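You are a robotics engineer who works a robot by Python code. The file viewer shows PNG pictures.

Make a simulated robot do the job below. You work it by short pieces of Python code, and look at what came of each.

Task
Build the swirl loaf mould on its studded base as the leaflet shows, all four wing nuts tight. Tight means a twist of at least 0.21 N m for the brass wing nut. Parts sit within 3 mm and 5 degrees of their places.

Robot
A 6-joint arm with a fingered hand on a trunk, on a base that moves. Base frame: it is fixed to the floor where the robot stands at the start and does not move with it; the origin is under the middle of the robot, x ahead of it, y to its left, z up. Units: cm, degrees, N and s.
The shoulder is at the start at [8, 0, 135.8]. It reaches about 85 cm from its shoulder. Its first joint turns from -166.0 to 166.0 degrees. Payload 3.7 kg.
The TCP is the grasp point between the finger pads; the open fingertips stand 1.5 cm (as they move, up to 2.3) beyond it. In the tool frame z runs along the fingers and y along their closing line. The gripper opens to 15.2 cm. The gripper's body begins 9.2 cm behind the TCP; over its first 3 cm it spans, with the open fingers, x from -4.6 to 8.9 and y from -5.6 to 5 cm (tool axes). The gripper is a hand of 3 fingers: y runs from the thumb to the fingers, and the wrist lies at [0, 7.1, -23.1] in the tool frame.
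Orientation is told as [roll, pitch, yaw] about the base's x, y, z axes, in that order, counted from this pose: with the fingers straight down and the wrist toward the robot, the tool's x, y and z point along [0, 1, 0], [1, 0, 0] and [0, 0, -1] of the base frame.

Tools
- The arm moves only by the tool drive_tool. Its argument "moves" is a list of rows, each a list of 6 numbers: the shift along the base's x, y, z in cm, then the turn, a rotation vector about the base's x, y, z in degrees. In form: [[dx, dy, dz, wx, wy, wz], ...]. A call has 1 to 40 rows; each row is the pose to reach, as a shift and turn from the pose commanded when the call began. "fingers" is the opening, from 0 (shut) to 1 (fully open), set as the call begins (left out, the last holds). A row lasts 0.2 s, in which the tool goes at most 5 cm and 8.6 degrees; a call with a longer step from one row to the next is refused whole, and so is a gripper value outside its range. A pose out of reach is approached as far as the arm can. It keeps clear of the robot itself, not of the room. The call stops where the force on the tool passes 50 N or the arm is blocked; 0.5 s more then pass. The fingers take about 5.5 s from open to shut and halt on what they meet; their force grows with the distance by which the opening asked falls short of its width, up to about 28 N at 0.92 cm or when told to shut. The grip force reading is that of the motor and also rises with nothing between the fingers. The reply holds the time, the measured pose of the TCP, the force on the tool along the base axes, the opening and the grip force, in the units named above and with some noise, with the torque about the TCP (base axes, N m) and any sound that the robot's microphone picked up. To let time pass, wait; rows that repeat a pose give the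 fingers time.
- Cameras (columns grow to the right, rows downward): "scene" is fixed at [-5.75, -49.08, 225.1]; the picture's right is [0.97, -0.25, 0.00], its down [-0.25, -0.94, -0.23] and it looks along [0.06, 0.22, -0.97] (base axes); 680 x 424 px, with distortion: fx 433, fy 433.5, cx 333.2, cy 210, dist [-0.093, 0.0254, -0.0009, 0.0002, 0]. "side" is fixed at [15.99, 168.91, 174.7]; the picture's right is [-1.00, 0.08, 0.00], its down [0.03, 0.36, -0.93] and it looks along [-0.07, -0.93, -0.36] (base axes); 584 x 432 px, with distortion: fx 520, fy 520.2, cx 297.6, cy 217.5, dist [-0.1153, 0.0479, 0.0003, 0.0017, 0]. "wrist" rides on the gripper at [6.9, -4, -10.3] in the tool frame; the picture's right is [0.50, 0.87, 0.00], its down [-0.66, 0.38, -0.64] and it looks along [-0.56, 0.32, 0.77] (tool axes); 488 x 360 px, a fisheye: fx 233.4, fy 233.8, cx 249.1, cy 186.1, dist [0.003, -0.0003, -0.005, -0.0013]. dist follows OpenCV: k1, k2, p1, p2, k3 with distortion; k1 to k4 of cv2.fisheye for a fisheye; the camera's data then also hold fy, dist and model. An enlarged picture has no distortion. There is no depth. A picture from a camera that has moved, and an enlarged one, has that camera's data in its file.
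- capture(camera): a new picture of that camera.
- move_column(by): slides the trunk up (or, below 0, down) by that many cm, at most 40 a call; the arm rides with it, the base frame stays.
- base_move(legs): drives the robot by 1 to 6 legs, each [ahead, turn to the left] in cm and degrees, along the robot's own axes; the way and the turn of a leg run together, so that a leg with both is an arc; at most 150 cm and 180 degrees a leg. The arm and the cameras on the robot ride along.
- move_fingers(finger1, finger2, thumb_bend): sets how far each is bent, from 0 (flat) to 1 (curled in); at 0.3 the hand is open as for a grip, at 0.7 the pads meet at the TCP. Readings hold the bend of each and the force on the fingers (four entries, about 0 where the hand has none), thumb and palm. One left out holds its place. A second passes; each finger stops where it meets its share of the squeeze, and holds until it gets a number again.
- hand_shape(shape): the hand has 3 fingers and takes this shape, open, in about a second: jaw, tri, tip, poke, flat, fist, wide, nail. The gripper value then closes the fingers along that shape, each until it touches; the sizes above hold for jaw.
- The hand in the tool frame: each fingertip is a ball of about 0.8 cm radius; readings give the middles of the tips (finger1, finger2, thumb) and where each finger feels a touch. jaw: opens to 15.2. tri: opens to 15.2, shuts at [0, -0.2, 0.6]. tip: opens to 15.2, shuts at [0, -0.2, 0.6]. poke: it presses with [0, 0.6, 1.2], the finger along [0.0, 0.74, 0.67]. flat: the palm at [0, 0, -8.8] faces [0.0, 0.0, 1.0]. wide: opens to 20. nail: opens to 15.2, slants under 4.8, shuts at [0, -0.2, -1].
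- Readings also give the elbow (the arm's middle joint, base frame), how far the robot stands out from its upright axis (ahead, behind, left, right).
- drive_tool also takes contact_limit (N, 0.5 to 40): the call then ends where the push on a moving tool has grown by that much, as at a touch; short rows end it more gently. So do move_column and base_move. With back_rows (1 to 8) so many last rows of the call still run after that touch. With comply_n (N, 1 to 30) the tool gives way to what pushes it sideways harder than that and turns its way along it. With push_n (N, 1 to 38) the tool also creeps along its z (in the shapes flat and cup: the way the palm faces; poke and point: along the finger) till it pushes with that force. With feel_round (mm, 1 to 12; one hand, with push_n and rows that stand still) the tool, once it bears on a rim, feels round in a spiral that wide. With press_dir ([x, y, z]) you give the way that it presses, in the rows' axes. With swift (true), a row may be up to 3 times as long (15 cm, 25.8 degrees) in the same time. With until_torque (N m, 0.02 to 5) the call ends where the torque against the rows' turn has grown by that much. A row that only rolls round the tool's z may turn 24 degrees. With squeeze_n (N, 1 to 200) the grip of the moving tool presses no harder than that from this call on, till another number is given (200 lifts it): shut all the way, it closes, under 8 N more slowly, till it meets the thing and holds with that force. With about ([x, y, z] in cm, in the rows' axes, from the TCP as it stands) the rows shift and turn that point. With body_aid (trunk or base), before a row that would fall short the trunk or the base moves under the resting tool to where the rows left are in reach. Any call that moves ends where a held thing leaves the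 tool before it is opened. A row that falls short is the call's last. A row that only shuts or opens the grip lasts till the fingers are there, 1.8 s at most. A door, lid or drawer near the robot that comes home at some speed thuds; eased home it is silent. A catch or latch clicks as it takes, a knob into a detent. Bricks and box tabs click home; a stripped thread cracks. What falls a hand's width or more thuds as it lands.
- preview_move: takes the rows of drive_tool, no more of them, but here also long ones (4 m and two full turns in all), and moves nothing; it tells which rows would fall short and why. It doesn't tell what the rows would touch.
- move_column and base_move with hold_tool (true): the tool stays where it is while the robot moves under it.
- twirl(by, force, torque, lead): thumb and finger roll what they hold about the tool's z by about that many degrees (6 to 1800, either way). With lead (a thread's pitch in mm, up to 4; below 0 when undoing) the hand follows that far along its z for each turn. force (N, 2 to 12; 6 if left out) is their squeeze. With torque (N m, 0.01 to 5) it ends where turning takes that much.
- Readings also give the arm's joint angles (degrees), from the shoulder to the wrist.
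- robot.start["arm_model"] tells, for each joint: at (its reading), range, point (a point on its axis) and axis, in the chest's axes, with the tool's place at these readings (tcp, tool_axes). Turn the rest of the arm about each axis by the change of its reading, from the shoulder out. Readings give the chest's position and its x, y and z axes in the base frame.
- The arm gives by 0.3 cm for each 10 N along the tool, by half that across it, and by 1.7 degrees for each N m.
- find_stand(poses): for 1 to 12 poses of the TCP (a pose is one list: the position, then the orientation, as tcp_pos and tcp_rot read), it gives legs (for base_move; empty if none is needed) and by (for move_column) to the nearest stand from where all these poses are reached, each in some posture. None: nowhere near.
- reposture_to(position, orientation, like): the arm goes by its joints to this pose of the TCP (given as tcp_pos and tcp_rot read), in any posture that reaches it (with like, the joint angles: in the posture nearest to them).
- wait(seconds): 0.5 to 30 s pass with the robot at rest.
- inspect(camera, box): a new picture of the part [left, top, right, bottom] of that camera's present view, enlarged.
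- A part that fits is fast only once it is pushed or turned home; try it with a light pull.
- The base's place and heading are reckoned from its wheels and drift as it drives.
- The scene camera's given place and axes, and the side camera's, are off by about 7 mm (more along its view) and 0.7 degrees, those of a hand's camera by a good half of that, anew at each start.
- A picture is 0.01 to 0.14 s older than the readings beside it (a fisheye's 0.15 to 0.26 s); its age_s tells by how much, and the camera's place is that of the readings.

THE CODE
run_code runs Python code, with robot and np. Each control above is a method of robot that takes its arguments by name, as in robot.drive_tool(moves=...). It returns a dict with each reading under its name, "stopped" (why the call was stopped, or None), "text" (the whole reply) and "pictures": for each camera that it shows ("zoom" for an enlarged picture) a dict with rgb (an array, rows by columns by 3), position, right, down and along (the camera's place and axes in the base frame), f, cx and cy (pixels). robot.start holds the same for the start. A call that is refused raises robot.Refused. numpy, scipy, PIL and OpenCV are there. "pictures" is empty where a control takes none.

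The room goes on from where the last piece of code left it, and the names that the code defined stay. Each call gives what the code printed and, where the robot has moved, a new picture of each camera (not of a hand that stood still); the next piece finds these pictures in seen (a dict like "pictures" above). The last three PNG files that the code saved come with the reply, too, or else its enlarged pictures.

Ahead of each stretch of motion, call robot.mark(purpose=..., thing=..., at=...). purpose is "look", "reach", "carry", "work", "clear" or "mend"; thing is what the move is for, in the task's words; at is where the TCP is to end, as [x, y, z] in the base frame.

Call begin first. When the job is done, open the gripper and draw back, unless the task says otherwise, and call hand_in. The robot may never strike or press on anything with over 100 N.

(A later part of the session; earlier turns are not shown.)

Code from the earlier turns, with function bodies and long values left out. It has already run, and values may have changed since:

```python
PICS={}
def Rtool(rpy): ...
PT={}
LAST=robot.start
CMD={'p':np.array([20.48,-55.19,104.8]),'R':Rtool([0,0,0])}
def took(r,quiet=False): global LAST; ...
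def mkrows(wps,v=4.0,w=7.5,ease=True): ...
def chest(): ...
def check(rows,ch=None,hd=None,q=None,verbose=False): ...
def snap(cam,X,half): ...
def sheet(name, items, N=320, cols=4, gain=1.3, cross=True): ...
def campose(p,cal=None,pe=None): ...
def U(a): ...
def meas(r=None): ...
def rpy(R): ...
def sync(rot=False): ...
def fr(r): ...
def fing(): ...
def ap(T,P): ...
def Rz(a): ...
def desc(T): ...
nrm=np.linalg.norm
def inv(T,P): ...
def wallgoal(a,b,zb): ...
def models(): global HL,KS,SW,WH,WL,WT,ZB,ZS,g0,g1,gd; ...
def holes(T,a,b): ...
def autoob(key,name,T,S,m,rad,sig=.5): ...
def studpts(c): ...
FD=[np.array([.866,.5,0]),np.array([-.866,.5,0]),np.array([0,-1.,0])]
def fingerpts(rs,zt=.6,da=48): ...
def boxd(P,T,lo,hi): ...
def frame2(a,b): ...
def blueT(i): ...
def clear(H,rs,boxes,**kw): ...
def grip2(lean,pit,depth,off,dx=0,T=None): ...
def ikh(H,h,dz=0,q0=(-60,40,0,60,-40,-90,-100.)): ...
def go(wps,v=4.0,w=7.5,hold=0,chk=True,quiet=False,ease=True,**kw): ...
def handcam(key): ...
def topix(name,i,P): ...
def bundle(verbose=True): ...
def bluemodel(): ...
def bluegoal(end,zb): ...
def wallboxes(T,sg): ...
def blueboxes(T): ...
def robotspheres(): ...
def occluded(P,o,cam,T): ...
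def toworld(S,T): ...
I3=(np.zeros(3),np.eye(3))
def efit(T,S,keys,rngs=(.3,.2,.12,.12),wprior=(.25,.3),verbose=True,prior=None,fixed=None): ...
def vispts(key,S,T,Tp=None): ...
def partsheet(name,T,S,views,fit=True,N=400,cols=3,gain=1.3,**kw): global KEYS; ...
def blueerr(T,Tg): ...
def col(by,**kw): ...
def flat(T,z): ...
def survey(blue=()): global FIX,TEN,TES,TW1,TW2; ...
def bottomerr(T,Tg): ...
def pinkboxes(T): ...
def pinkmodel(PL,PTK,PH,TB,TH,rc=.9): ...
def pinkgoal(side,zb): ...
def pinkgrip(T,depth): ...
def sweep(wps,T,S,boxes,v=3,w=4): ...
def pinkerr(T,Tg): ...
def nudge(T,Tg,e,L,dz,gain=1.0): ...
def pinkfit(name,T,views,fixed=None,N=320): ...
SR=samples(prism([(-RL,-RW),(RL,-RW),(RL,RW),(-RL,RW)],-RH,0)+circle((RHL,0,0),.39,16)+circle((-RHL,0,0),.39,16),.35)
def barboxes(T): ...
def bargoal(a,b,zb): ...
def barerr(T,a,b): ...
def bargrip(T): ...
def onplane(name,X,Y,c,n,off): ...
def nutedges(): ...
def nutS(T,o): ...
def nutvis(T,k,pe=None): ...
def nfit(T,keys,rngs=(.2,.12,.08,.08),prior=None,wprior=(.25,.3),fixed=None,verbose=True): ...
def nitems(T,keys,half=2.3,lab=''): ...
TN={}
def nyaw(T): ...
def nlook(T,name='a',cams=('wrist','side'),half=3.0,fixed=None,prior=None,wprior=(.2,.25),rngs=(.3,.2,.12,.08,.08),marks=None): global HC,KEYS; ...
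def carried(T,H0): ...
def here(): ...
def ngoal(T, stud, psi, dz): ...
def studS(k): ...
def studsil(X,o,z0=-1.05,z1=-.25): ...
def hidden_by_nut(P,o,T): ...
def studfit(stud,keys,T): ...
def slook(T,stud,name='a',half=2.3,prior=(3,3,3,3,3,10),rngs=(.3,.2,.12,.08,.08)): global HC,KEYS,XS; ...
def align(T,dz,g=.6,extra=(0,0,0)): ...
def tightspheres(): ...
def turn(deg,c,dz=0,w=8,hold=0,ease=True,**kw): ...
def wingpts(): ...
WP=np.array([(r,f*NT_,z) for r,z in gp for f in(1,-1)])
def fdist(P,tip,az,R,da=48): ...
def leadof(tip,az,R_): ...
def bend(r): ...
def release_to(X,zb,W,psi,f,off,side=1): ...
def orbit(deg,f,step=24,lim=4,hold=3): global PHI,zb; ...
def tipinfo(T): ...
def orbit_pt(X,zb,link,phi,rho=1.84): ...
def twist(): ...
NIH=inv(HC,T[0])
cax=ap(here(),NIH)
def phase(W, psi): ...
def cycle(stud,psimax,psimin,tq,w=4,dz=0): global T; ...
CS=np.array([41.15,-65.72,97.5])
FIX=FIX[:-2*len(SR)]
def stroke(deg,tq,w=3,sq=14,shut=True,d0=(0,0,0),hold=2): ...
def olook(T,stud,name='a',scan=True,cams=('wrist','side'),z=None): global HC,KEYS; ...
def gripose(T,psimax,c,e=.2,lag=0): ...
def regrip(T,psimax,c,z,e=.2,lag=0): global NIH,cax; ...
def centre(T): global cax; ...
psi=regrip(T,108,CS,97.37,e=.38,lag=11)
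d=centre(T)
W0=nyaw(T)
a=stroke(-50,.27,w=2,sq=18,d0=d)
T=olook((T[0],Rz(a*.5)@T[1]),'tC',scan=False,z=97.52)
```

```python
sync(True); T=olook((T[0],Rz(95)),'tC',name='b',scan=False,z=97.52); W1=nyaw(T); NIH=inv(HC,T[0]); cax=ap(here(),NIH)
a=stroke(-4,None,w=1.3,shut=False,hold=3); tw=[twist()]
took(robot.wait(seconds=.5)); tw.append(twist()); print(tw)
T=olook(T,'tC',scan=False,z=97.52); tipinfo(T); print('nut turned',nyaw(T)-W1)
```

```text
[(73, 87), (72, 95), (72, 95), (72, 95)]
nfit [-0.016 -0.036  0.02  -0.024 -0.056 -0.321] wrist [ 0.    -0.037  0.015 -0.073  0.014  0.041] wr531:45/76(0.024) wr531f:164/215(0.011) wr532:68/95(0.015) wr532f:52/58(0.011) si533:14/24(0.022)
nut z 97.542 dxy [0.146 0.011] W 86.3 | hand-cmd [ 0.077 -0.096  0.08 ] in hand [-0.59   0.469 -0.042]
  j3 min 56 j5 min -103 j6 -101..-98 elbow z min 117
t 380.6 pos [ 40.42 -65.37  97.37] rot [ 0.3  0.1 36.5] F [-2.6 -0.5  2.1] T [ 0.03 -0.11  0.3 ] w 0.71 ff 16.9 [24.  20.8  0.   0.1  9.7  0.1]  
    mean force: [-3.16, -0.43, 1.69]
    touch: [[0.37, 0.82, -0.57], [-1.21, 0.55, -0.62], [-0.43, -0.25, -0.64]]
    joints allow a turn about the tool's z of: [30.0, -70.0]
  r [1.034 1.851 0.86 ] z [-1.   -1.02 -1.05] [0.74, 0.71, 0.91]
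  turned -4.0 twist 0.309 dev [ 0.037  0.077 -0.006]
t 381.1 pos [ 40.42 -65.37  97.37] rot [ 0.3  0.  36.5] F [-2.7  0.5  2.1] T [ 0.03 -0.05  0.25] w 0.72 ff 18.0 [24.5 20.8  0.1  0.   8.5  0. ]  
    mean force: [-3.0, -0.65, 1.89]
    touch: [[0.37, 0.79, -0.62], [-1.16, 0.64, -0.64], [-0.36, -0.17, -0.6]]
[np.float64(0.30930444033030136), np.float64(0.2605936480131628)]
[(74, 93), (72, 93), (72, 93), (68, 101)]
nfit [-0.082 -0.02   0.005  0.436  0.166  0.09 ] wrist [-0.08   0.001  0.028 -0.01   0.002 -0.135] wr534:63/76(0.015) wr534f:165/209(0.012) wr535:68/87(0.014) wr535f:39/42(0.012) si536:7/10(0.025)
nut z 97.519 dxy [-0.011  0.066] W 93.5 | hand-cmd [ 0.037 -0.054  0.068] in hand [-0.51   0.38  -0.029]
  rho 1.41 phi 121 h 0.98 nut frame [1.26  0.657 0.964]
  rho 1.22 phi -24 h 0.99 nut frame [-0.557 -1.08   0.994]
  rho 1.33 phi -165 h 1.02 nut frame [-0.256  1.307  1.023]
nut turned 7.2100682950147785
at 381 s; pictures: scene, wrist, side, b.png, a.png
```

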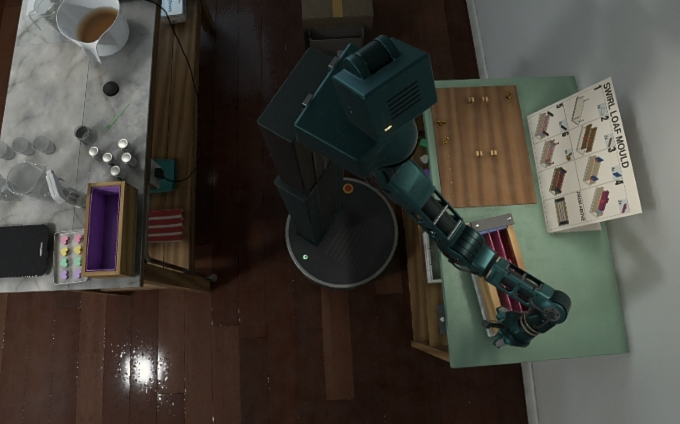

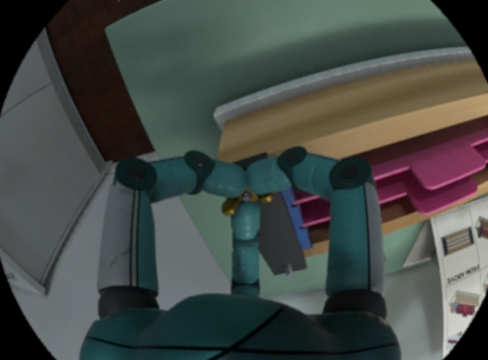

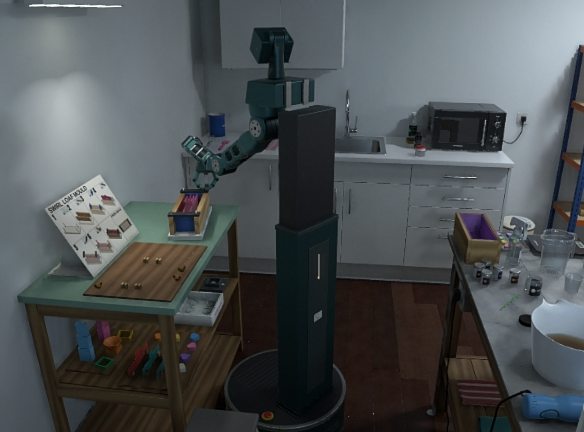

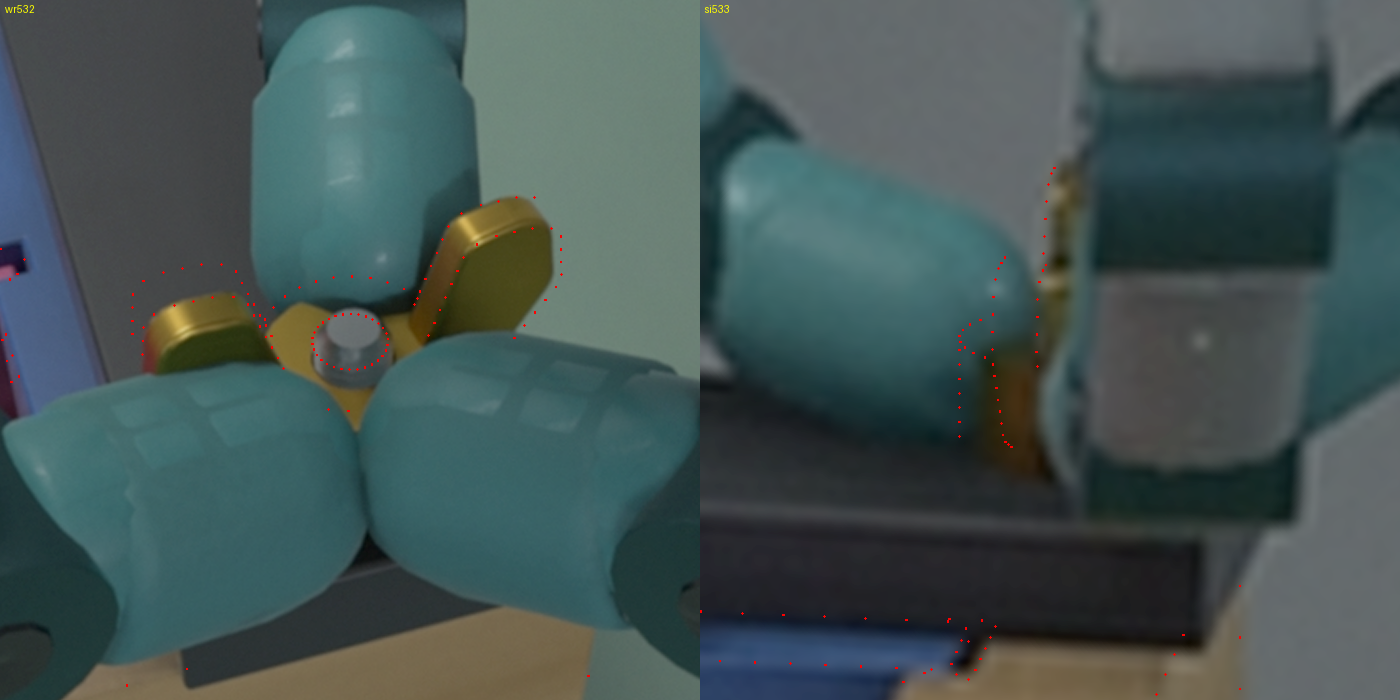

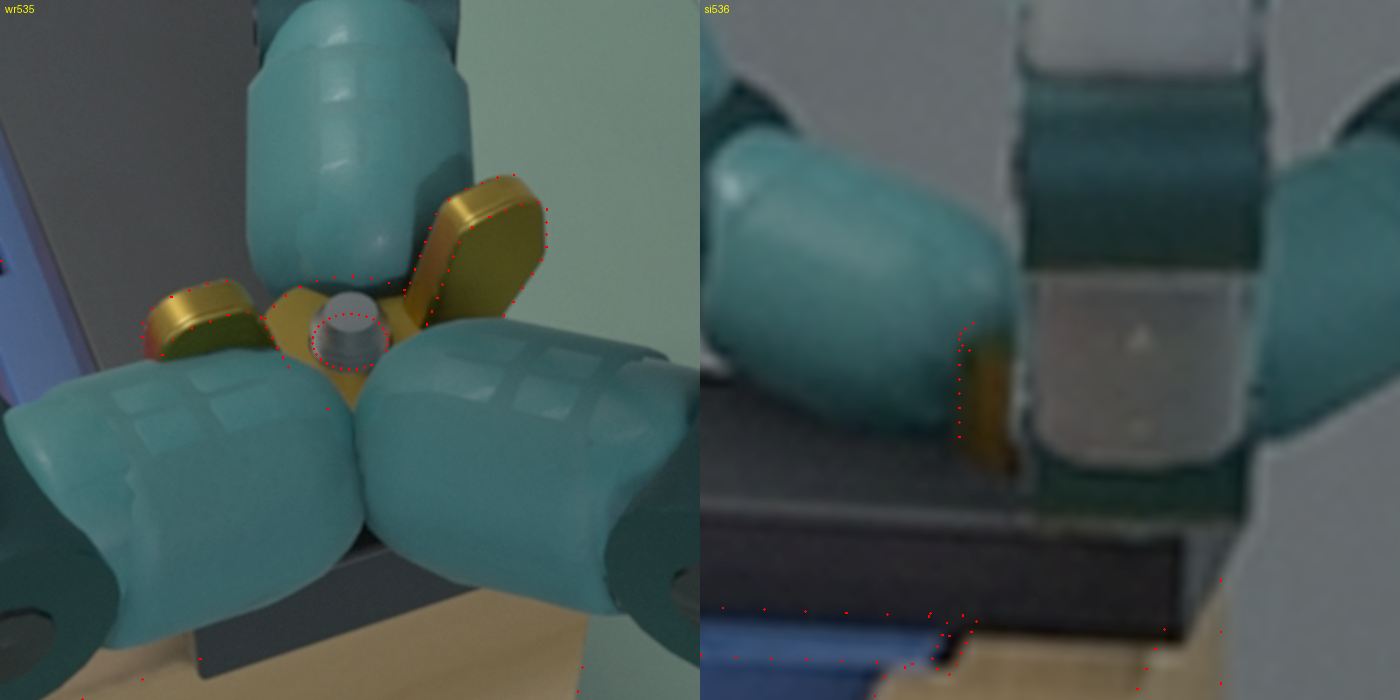

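```python
NIH=inv(HC,T[0]); cax=ap(here(),NIH); W1=nyaw(T)
a=stroke(-5,None,w=1.3,shut=False,hold=3,d0=(0,0,.08)); tw=[twist()]
took(robot.wait(seconds=.5)); tw.append(twist()); print(tw)
T=olook((T[0],Rz(W1-4)),'tC',scan=False,z=97.52); tipinfo(T); print('nut turned',nyaw(T)-W1)
```

```text
j3 min 53 j5 min -105 j6 -97..-94 elbow z min 117
t 383.0 pos [ 40.44 -65.32  97.38] rot [ 0.2  0.  31.6] F [-3.4  2.2 -0.5] T [ 0.02 -0.07  0.35] w 0.71 ff 18.0 [24.  21.2  0.   0.   7.9  0. ]  
    mean force: [-2.8, 0.94, -0.15]
    touch: [[0.42, 0.86, -0.62], [-1.21, 0.62, -0.64], [-0.23, -0.22, -0.63]]
    joints allow a turn about the tool's z of: [30.0, -80.0]
  r [1.034 2.002 0.86 ] z [-1.   -0.92 -1.05] [0.74, 0.71, 0.91]
  turned -5.0 twist 0.351 dev [ 0.034  0.068 -0.052]
t 383.5 pos [ 40.42 -65.36  97.33] rot [ 0.2  0.  31.6] F [-2.2  0.   0.5] T [ 0.01 -0.05  0.35] w 0.71 ff 17.7 [24.1 21.1  0.1  0.1  7.2  0. ]  
    mean force: [-2.8, 0.89, 0.03]
    touch: [[0.41, 0.8, -0.7], [-1.16, 0.64, -0.6], [-0.27, -0.22, -0.64]]
[np.float64(0.35101290172095917), np.float64(0.35132083870086556)]
[(72, 89), (71, 89), (71, 96), (70, 89)]
nfit [-0.109 -0.079 -0.007  0.333 -0.032  0.227] wrist [-0.092 -0.075  0.031 -0.042  0.136  0.003] wr537:57/78(0.019) wr537f:160/206(0.011) wr538:73/87(0.015) wr538f:23/27(0.021)
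nut z 97.507 dxy [-0.     0.061] W 89.0 | hand-cmd [ 0.034 -0.051 -0.005] in hand [-0.524  0.387 -0.011]
  rho 1.42 phi 117 h 1.00 nut frame [1.27  0.659 0.988]
  rho 1.36 phi -32 h 0.90 nut frame [-0.696 -1.167  0.906]
  rho 1.34 phi -170 h 1.05 nut frame [-0.243  1.317  1.047]
nut turned -4.545087764041341
at 384 s; pictures: scene, wrist, side, a.png
```

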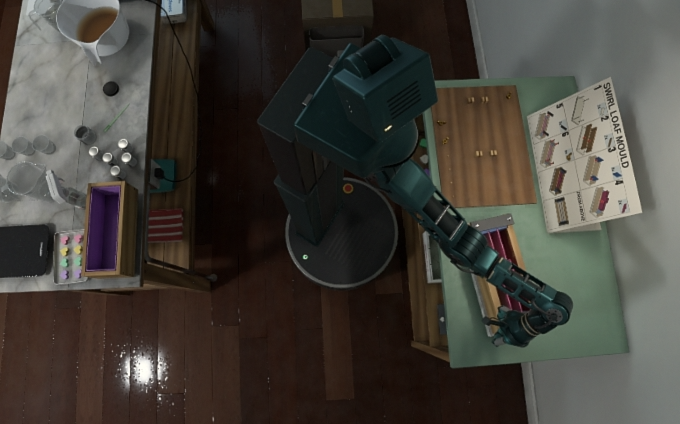

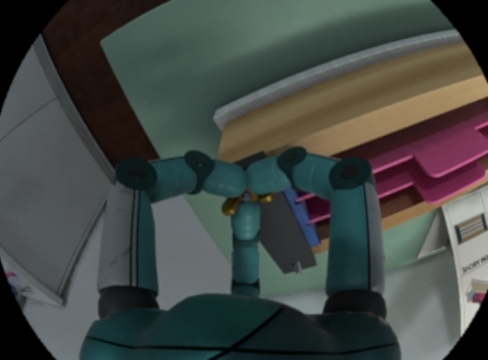

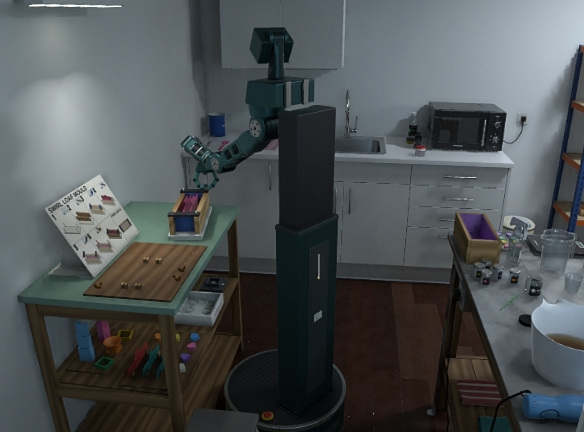

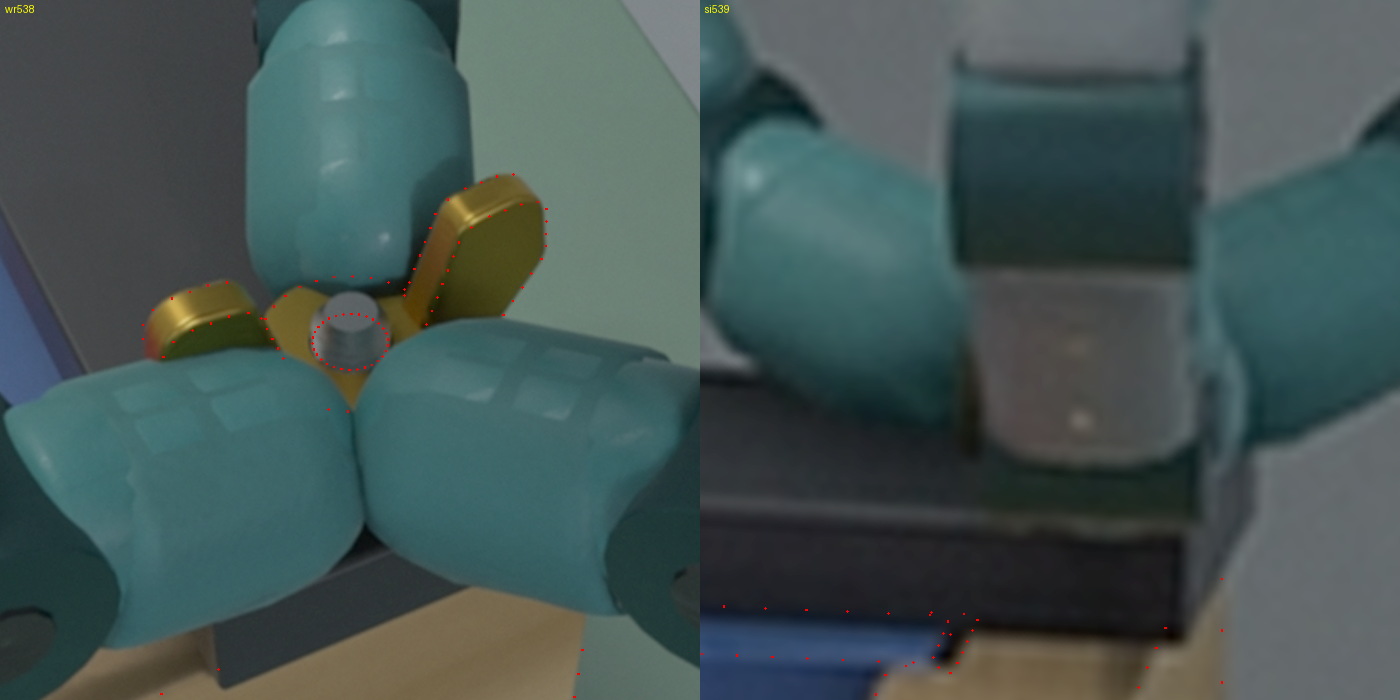

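```python
DONE={'tC':(nyaw(T)%180,.35)}; TNC=T
def nutboxes(T): return [(T,np.array([-1.65,-.18,.2]),np.array([1.65,.18,1.9])),(T,np.array([-.7,-.7,0]),np.array([.7,.7,.9]))]
psi=nyaw(TN['n1'])-90; G=TN['n1'][0]+.25*U(psi); G[2]=86.6
print(clear((G,Rtool([0,0,psi])),[2.3]*3,dict(zip('wb',nutboxes(TN['n2']))),zt=-1,da=80))
c,h=chest(); by=round(LAST['trunk travel left (down, up)'][1]-.2,2)
sv=here(); CMD['p']=CMD['p']+[0,0,by]
WPS=[([50,-48,105],70),([53,-30,101.5],84),([50,-8,95],76),(G+[.3,-.8,4.5],psi),(G+[0,0,2.6],psi)]
ok=check(mkrows(WPS,4.3,7.5),ch=c+[0,0,by],hd=h); CMD['p']=sv[0]; print(ok)
if ok:
    robot.mark(purpose='clear',thing='brass wing nut',at=(CMD['p']+[0,0,by]).round(2).tolist())
    go([(CMD['p'],None)],fingers=fr(2.75),chk=False); col(by); sync()
    robot.mark(purpose='reach',thing='brass wing nut',at=G.round(2).tolist())
    go(WPS,v=4.3,hold=3,fingers=fr(2.3)); fing()
    T=nlook(TN['n1'],prior=[.01,.01,.01,.01,.01,5],wprior=(.5,.4),rngs=(.45,.3,.2,.12,.08))
```

```text
{'w': [7.05, 5.77, 1.17], 'b': [6.99, 6.27, 0.93]}
row 14 [ 51.8 -17.3  98. ] [ -57.   20.    0.   86.  -42. -115.  -85.] 0.37
row 15 [ 51.1 -13.7  96.9] [ -62.   20.    0.   83.  -40. -115.  -77.] 1.16
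row 16 [ 50.5 -10.2  95.7] [ -66.   21.    0.   78.  -37. -115.  -70.] 1.75
row 17 [49.7 -6.7 94.6] [ -71.   23.    0.   72.  -34. -115.  -62.] 2.09
row 18 [48.6 -2.9 93.7] [ -76.   27.    0.   62.  -30. -115.  -52.] 2.41
row 19 [47.4  0.7 92.6] [ -80.   32.    0.   50.  -25. -115.  -41.] 2.02
row 20 [46.5  3.2 91. ] [ -84.   33.    0.   48.  -22. -115.  -35.] 0.73
  j3 min 45 j5 min -115 j6 -113..-33 elbow z min 117
False
at 384 s; pictures: none, as the robot has not moved
```

```python
psi=nyaw(TN['n2'])+90; G=TN['n2'][0]+.25*U(psi); G[2]=86.6
cl=clear((G,Rtool([0,0,psi])),[2.2]*3,dict(zip('wb',nutboxes(TN['n1']))),zt=-1,da=80); print(cl)
F=ap((G,Rtool([0,0,psi])),fingerpts([2.2]*3,zt=-1,da=80)[1]); NP_=ap(TN['n1'],np.vstack([WP,WP*[-1,1,1]])); dmin=nrm(F[:,None]-NP_[None],axis=2).min(); print('exact',dmin)
sv=here(); CMD['p']=CMD['p']+[0,0,by]
WPS=[([46,-50,106],72),([48.5,-30,103],110),([46.3,-9,96.5],psi),(G+[.1,-.6,5],psi),(G+[0,0,2.6],psi)]
ok=check(mkrows(WPS,4.3,7.5),ch=c+[0,0,by],hd=h); CMD['p']=sv[0]; print(ok)
if ok and dmin>.3:
    robot.mark(purpose='clear',thing='brass wing nut',at=(CMD['p']+[0,0,by]).round(2).tolist())
    go([(CMD['p'],None)],fingers=fr(2.75),chk=False); col(by); sync()
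    robot.mark(purpose='reach',thing='brass wing nut',at=G.round(2).tolist())
    go(WPS,v=4.3,hold=3,fingers=fr(2.2)); fing()
    T=nlook(TN['n2'],prior=[.01,.01,.01,.01,.01,5],wprior=(.5,.4),rngs=(.45,.3,.2,.12,.08))
```

```text
{'w': [6.47, 0.6, 6.85], 'b': [5.97, 0.77, 6.61]}
exact 0.6211039643147631
  j3 min 57 j5 min -105 j6 -132..-90 elbow z min 114
True
t 385.2 pos [ 40.63 -65.49  97.42] rot [ 0.2  0.2 31.2] F [ 0.9 -0.9 -0.9] T [0.   0.02 0.02] w 4.24 ff 0.2 [0.1 0.  0.  0.1 0.1 0.1]  
    mean force: [-1.95, 0.11, 0.29]
    joints allow a turn about the tool's z of: [30.0, -80.0]
  dev [ 0.185 -0.041 -0.09 ] [-0.069  0.052 -0.175]
t 387.1 pos [ 40.51 -65.45 108.38] rot [ 0.2  0.2 31.2] F [ 1.1 -0.2  1.1] T [0.   0.01 0.02] w 4.09 ff 0.0 [0.  0.1 0.1 0.  0.  0. ]  
  j3 min 57 j5 min -105 j6 -132..-91 elbow z min 114
t 391.9 pos [45.23 -2.78 89.29] rot [  0.2  -0.1 125.7] F [-0.5  0.   0.1] T [0.01 0.02 0.  ] w 2.73 ff 0.0 [0.  0.1 0.  0.1 0.1 0. ]  
    mean force: [0.18, 0.08, -0.21]
    joints allow a turn about the tool's z of: [40.0, -70.0]
  dev [0.095 0.146 0.026] [-0.001  0.193 -0.153]
  r [2.234 2.202 2.191] z [-1.01 -0.99 -1.05] [0.69, 0.69, 0.54]
nfit [-0.002  0.006 -0.011 -0.001 -0.     0.611] wrist [ 0.046  0.066 -0.045  0.028 -0.012 -0.027] wr540:125/141(0.013) si541:119/134(0.011)
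nut [45.242 -3.128 86.757] axis tilt xy [-0.  0.] yaw 36.4
hand [45.258 -2.79  89.042] [  0.146  -0.064 125.611] nut in hand [ 0.204 -0.267  2.285] tilt in hand [0.1 0.1]
at 392 s; pictures: scene, wrist, side, a.png
```

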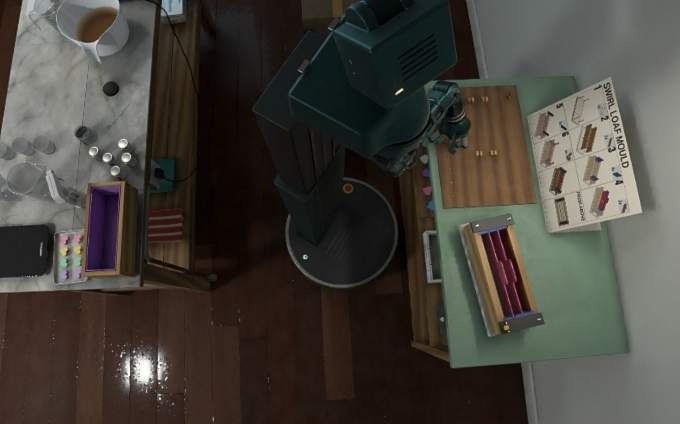

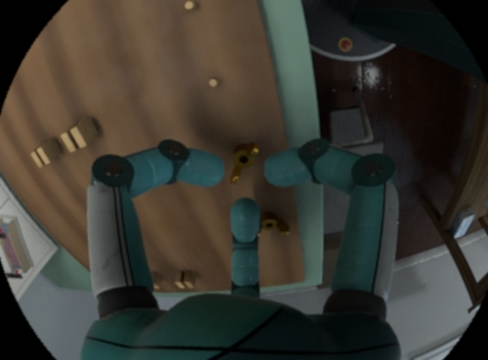

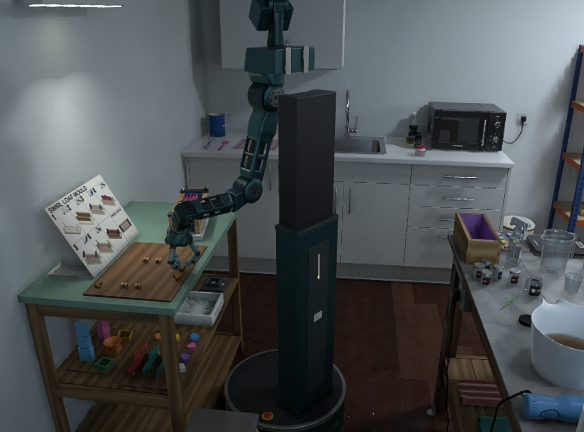

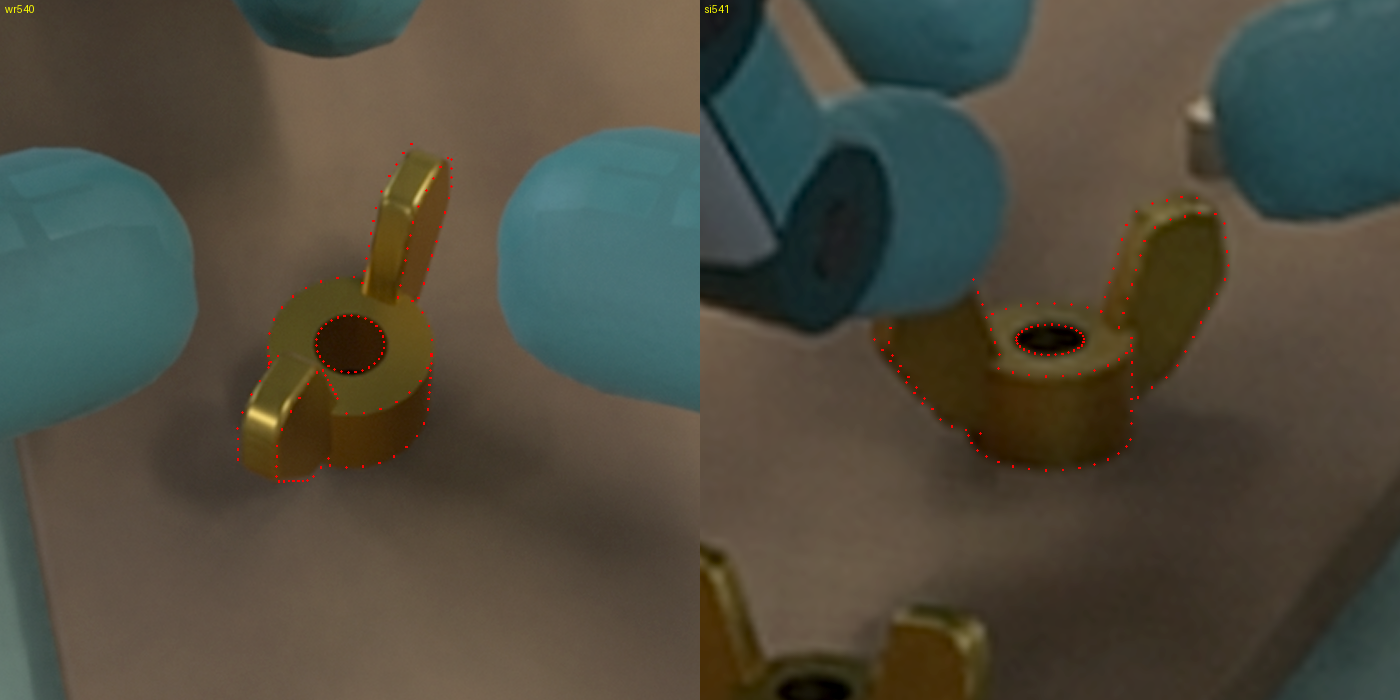

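```python
def pick(T,f=2,psi=None):
    if psi is None: psi=rpy(CMD['R'])[2]
    off=(HC[0]+meas()[0])/2-CMD['p']; R=Rtool([0,0,psi]); n=U(nyaw(T)+90); n*=np.sign(n@(R@FD[f]))
    G=T[0]-.24*n-[off[0],off[1],0]; G[2]=86.65
    rows=mkrows([(G+[0,0,2.0],R),(G+[0,0,.4],R)],v=.5,ease=False); rows=np.vstack([rows]+[rows[-1]-[0,0,.12*i,0,0,0] for i in range(1,8)]); assert check(rows[:-3])
    r=took(robot.drive_tool(moves=rows.round(4).tolist(),contact_limit=2.0)); CMD['R']=R; sync()
    assert CMD['p'][2]<86.85,'stopped high'
    go([(CMD['p'],None)],hold=3,fingers=0,squeeze_n=5,push_n=3,chk=False); fing(); return nlook(T)
T=pick(T,psi=nyaw(T)+90)
```

```text
j3 min 77 j5 min -92 j6 -91..-87 elbow z min 115
t 394.6 pos [45.   -2.89 86.48] rot [  0.3  -0.2 126.2] F [-0.7  1.1  0.9] T [0.04 0.01 0.02] w 2.73 ff 0.0 [0.2 0.3 0.1 0.  0.1 0. ] STOP stopped in row 11: the force on the tool changed by as much as was asked; the commanded pose now lies on the row's line, as far along as the tool got
    joints allow a turn about the tool's z of: [70.0, -70.0]
    stopped in row 11: the force on the tool changed by as much as was asked; the commanded pose now lies on the row's line, as far along as the tool got
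t 397.5 pos [44.99 -3.05 86.56] rot [  0.2  -0.1 126.2] F [-0.3 -1.1  1.8] T [-0.05 -0.02  0.03] w 1.18 ff 5.3 [6.4 1.9 0.  0.  8.  0. ]  
    mean force: [-0.01, -0.52, 2.55]
    touch: [[0.77, 0.25, -1.0], [-0.47, 0.28, -1.07], [0.24, -0.97, -0.8]]
    joints allow a turn about the tool's z of: [70.0, -70.0]
  dev [-0.045 -0.129 -0.001] [-0.078  0.197 -0.256]
  synced
  r [1.252 1.162 1.55 ] z [-0.95 -1.14 -1.08] [0.73, 0.74, 0.58]
nfit [ 0.07   0.014  0.007  3.934 -5.713  1.852] wrist [ 0.007  0.013 -0.033 -0.008  0.01   0.019] wr542:59/90(0.017) si543:21/49(0.032)
nut [45.311 -3.114 86.764] axis tilt xy [-5.6 -4. ] yaw 38.3
hand [45.126 -3.13  86.557] [  0.156   0.025 126.097] nut in hand [-0.159 -0.096 -0.208] tilt in hand [7.1 0.1]
at 398 s; pictures: scene, wrist, side, a.png
```

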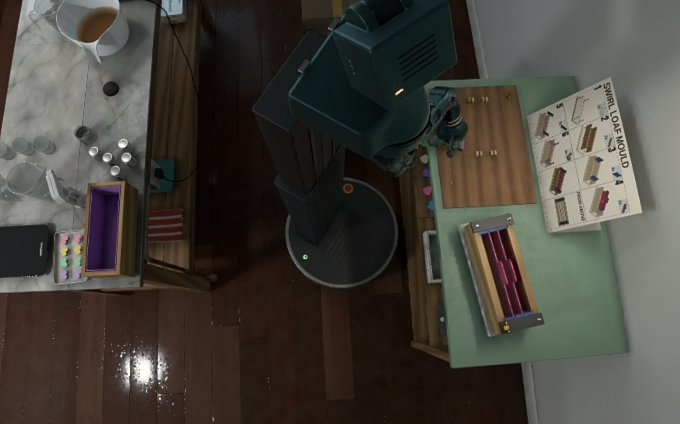

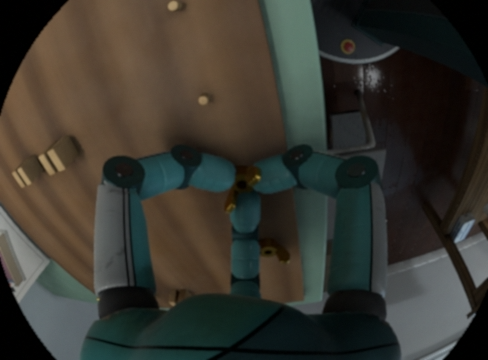

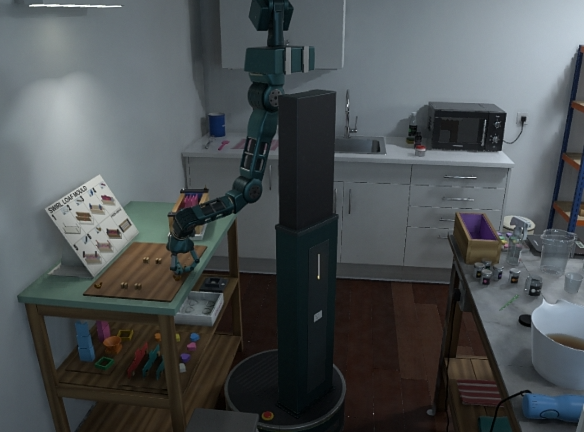

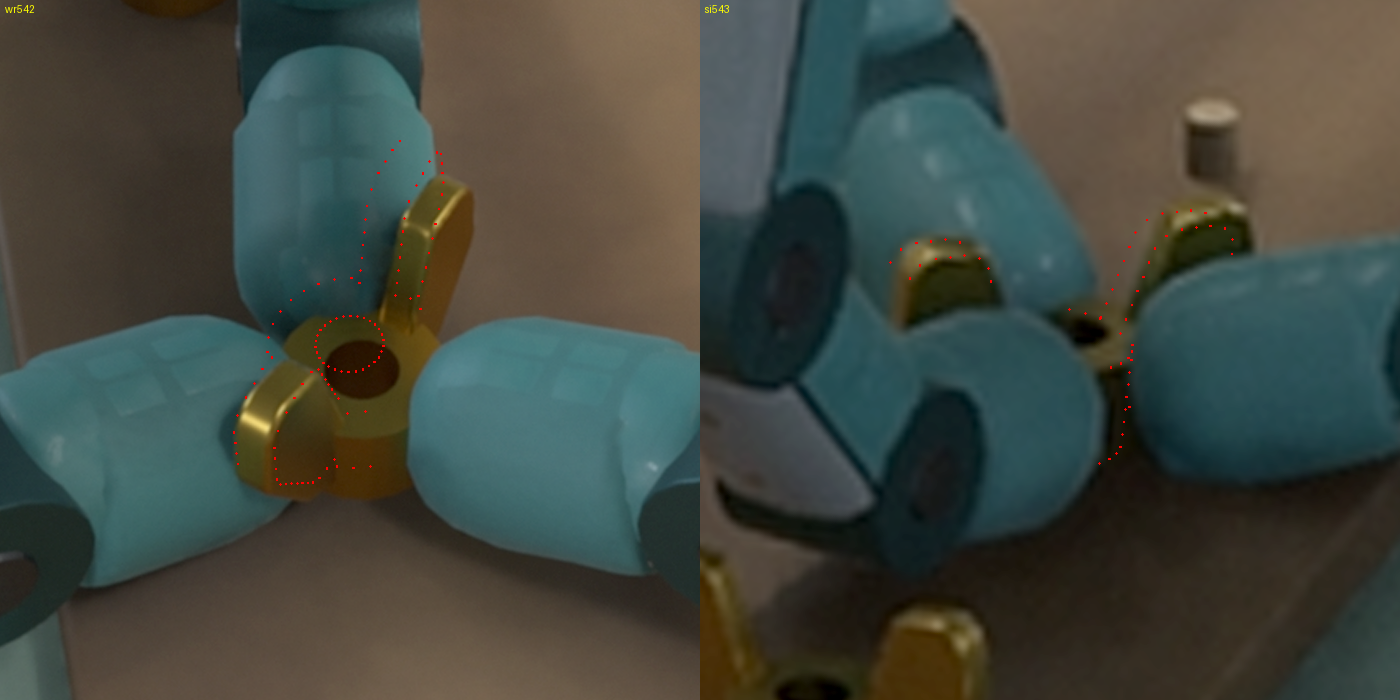

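```python
def heldinit(T):
    k=snap('wrist',ap(T,(0,0,.6)),3); v=np.cross([0,0,1],campose(PICS[k])[0]-T[0]); v/=nrm(v); u=np.cross([0,0,1],v); sc=[]
    for w in(-6,0,6):
        for a in(-.2,0,.2):
            for b in(-.3,0,.3):
                T1=nfit((T[0]+a*v+b*u,Rz(w)@T[1]),[k],rngs=(.2,.1,.07),prior=[1,1,.02,1.5,1.5,15],wprior=(.01,.01),verbose=False); sc.append((nfit.score,T1))
    sc.sort(key=lambda a:-a[0]); print([int(a[0]) for a in sc[:6]]); return sc[0][1]
T=nlook(heldinit(TN['n2']),name='b',prior=[.5,.5,.1,3,3,10],rngs=(.15,.1,.08))
def carry(T,stud,psi,mids,dz=.75):
    P,R=ngoal(T,stud,psi,dz); H0=here(); p=CMD['p']
    robot.mark(purpose='carry',thing='brass wing nut',at=(P-[0,0,dz+.8]).round(2).tolist())
    CMD['p']=p+[0,0,1.4]; rows=mkrows([(m,(R if o=='R' else o)) for m,o in mids(p,P)]+[(P,R)],3.8,7.5); rows[:,2]+=1.4; CMD['p']=p
    rows=np.vstack([[0,0,z,0,0,0] for z in(.15,.45,.85,1.4)]+[rows]); assert check(rows)
    r=took(robot.drive_tool(moves=np.vstack([rows]+[rows[-1]]*3).round(4).tolist()))
    if r['stopped']: sync(True); raise RuntimeError('stopped')
    CMD['p']=P; CMD['R']=R; fing(); return carried(T,H0)
if np.degrees(nrm(T[1][:2,2]))<3:
    T=carry(T,'tB',146,lambda p,P:[(p+[.4,-1.5,5],None),([50,-22,100.3],138),(P+[-.6,3,1.4],'R')])
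    T=slook(heldinit(T),'tB')
```

```text
[102, 102, 101, 92, 83, 80]
nfit [ 0.046  0.018 -0.031 -0.495  0.032  0.017] wrist [ 0.043  0.02  -0.02  -0.006 -0.009 -0.005] wr545:97/106(0.015) si546:28/46(0.020)
nut [45.234 -3.442 86.745] axis tilt xy [ 0.  -0.6] yaw 32.4
hand [45.168 -3.124 86.571] [  0.139   0.034 126.073] nut in hand [ 0.134 -0.296 -0.174] tilt in hand [ 0.5 -0.5]
  j3 min 77 j5 min -96 j6 -167..-87 elbow z min 114
t 401.6 pos [ 52.31 -35.06  99.09] rot [  0.6   0.5 145.9] F [ 0.2 -0.6 -0.6] T [ 0.01  0.02 -0.02] w 1.1 ff 5.1 [6.3 1.5 0.  0.1 6.  0.1]  
    mean force: [-0.18, -0.26, -0.24]
    touch: [[0.64, 0.17, -1.12], [-0.48, 0.26, -1.06], [0.12, -0.98, -0.96]]
    joints allow a turn about the tool's z of: [90.0, 0.0]
  r [1.252 1.204 1.65 ] z [-0.95 -1.   -1.  ] [0.73, 0.73, 0.58]
[103, 103, 103, 99, 82, 73]
nfit [-0.036  0.079 -0.068 -0.905 -0.333  0.499] wrist [-0.071 -0.044  0.194 -0.183  0.035  0.007] wr548:100/121(0.015) wr548f:187/229(0.011) wr549:100/122(0.013) wr549f:1/1(0.004) si550:21/28(0.011)
stud shift [0.026 0.079] [('wr549', [0.003, -0.012]), ('si550', [-0.008, -0.003])]
nut-stud [-0.25  -0.013  0.676] tilt xy [-0.5  1. ] yaw 52.7 | in hand [ 0.072 -0.303 -0.057] [0.2 0.4] | hand-cmd [-0.011 -0.005  0.078]
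at 402 s; pictures: scene, wrist, side, b.png, a.png
```

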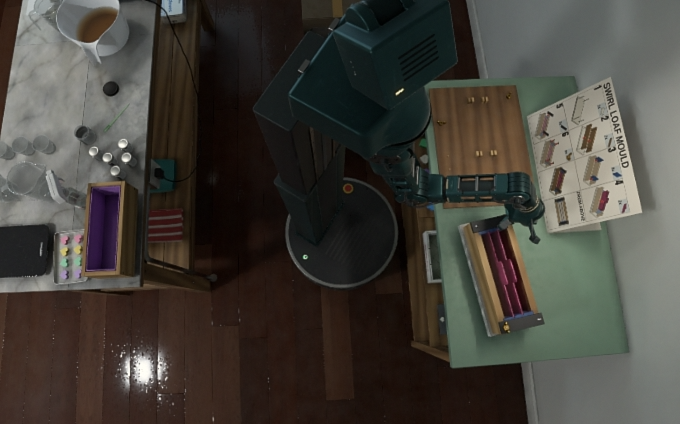

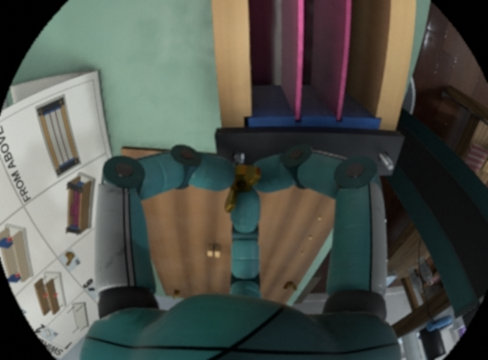

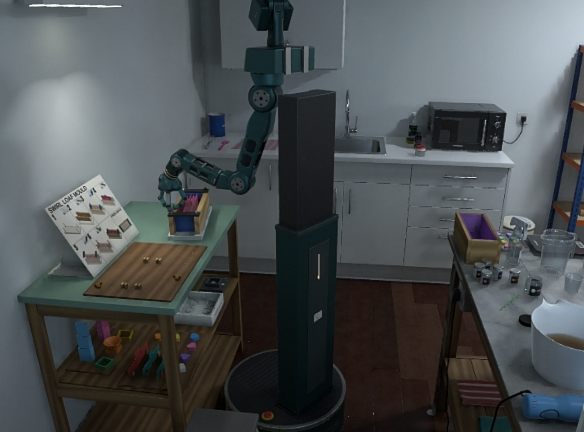

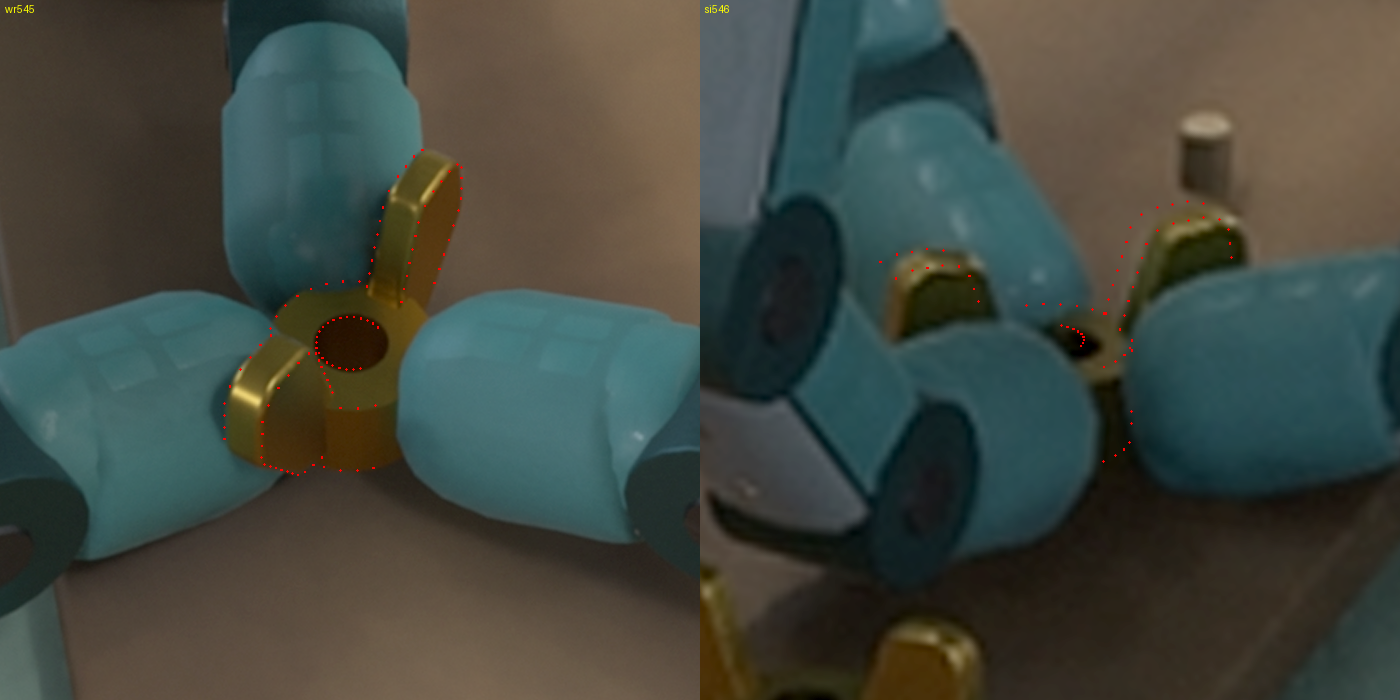

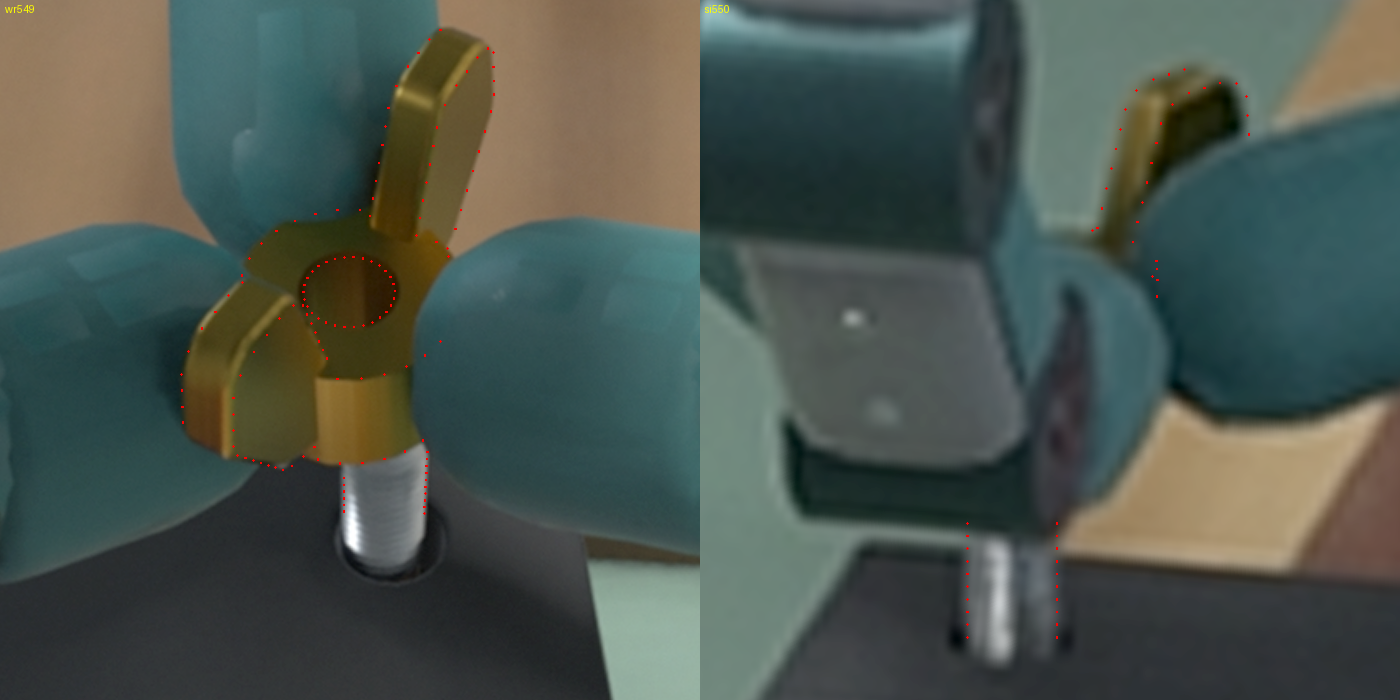

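```python
XS[1]=PT['tB'][1]+.035
T=slook(heldinit(align(T,.28,g=.4)),'tB'); print(T[0]-PT['tB'])
```

```text
j3 min 100 j5 min -74 j6 -167..-167 elbow z min 115
t 403.1 pos [ 52.6  -35.2   98.63] rot [  0.6   0.5 145.9] F [-0.4 -0.7 -0.8] T [-0.02  0.    0.  ] w 1.1 ff 5.4 [6.2 1.3 0.  0.  5.9 0. ]  
    mean force: [-0.06, -0.02, -0.08]
    touch: [[0.82, 0.21, -1.07], [-0.48, 0.17, -0.94], [0.1, -1.02, -1.02]]
    joints allow a turn about the tool's z of: [90.0, 0.0]
  dev [ 0.051  0.056 -0.118] [-0.276  0.092 -0.079]
[110, 110, 108, 85, 83, 78]
nfit [-0.083  0.064  0.003 -0.275 -0.789  0.419] wrist [-0.104  0.011  0.141 -0.138 -0.024  0.14 ] wr552:99/119(0.017) wr552f:190/215(0.011) wr553:91/121(0.015) wr553f:2/2(0.012) si554:23/30(0.016)
stud shift [0.017 0.054] [('wr553', [0.001, -0.013]), ('si554', [0.001, -0.009])]
nut-stud [0.128 0.024 0.284] tilt xy [-0.5  0.3] yaw 52.9 | in hand [ 0.034 -0.296 -0.054] [ 0.8 -0. ] | hand-cmd [0.093 0.003 0.085]
[0.145 0.077 0.284]
at 403 s; pictures: scene, wrist, side, a.png
```

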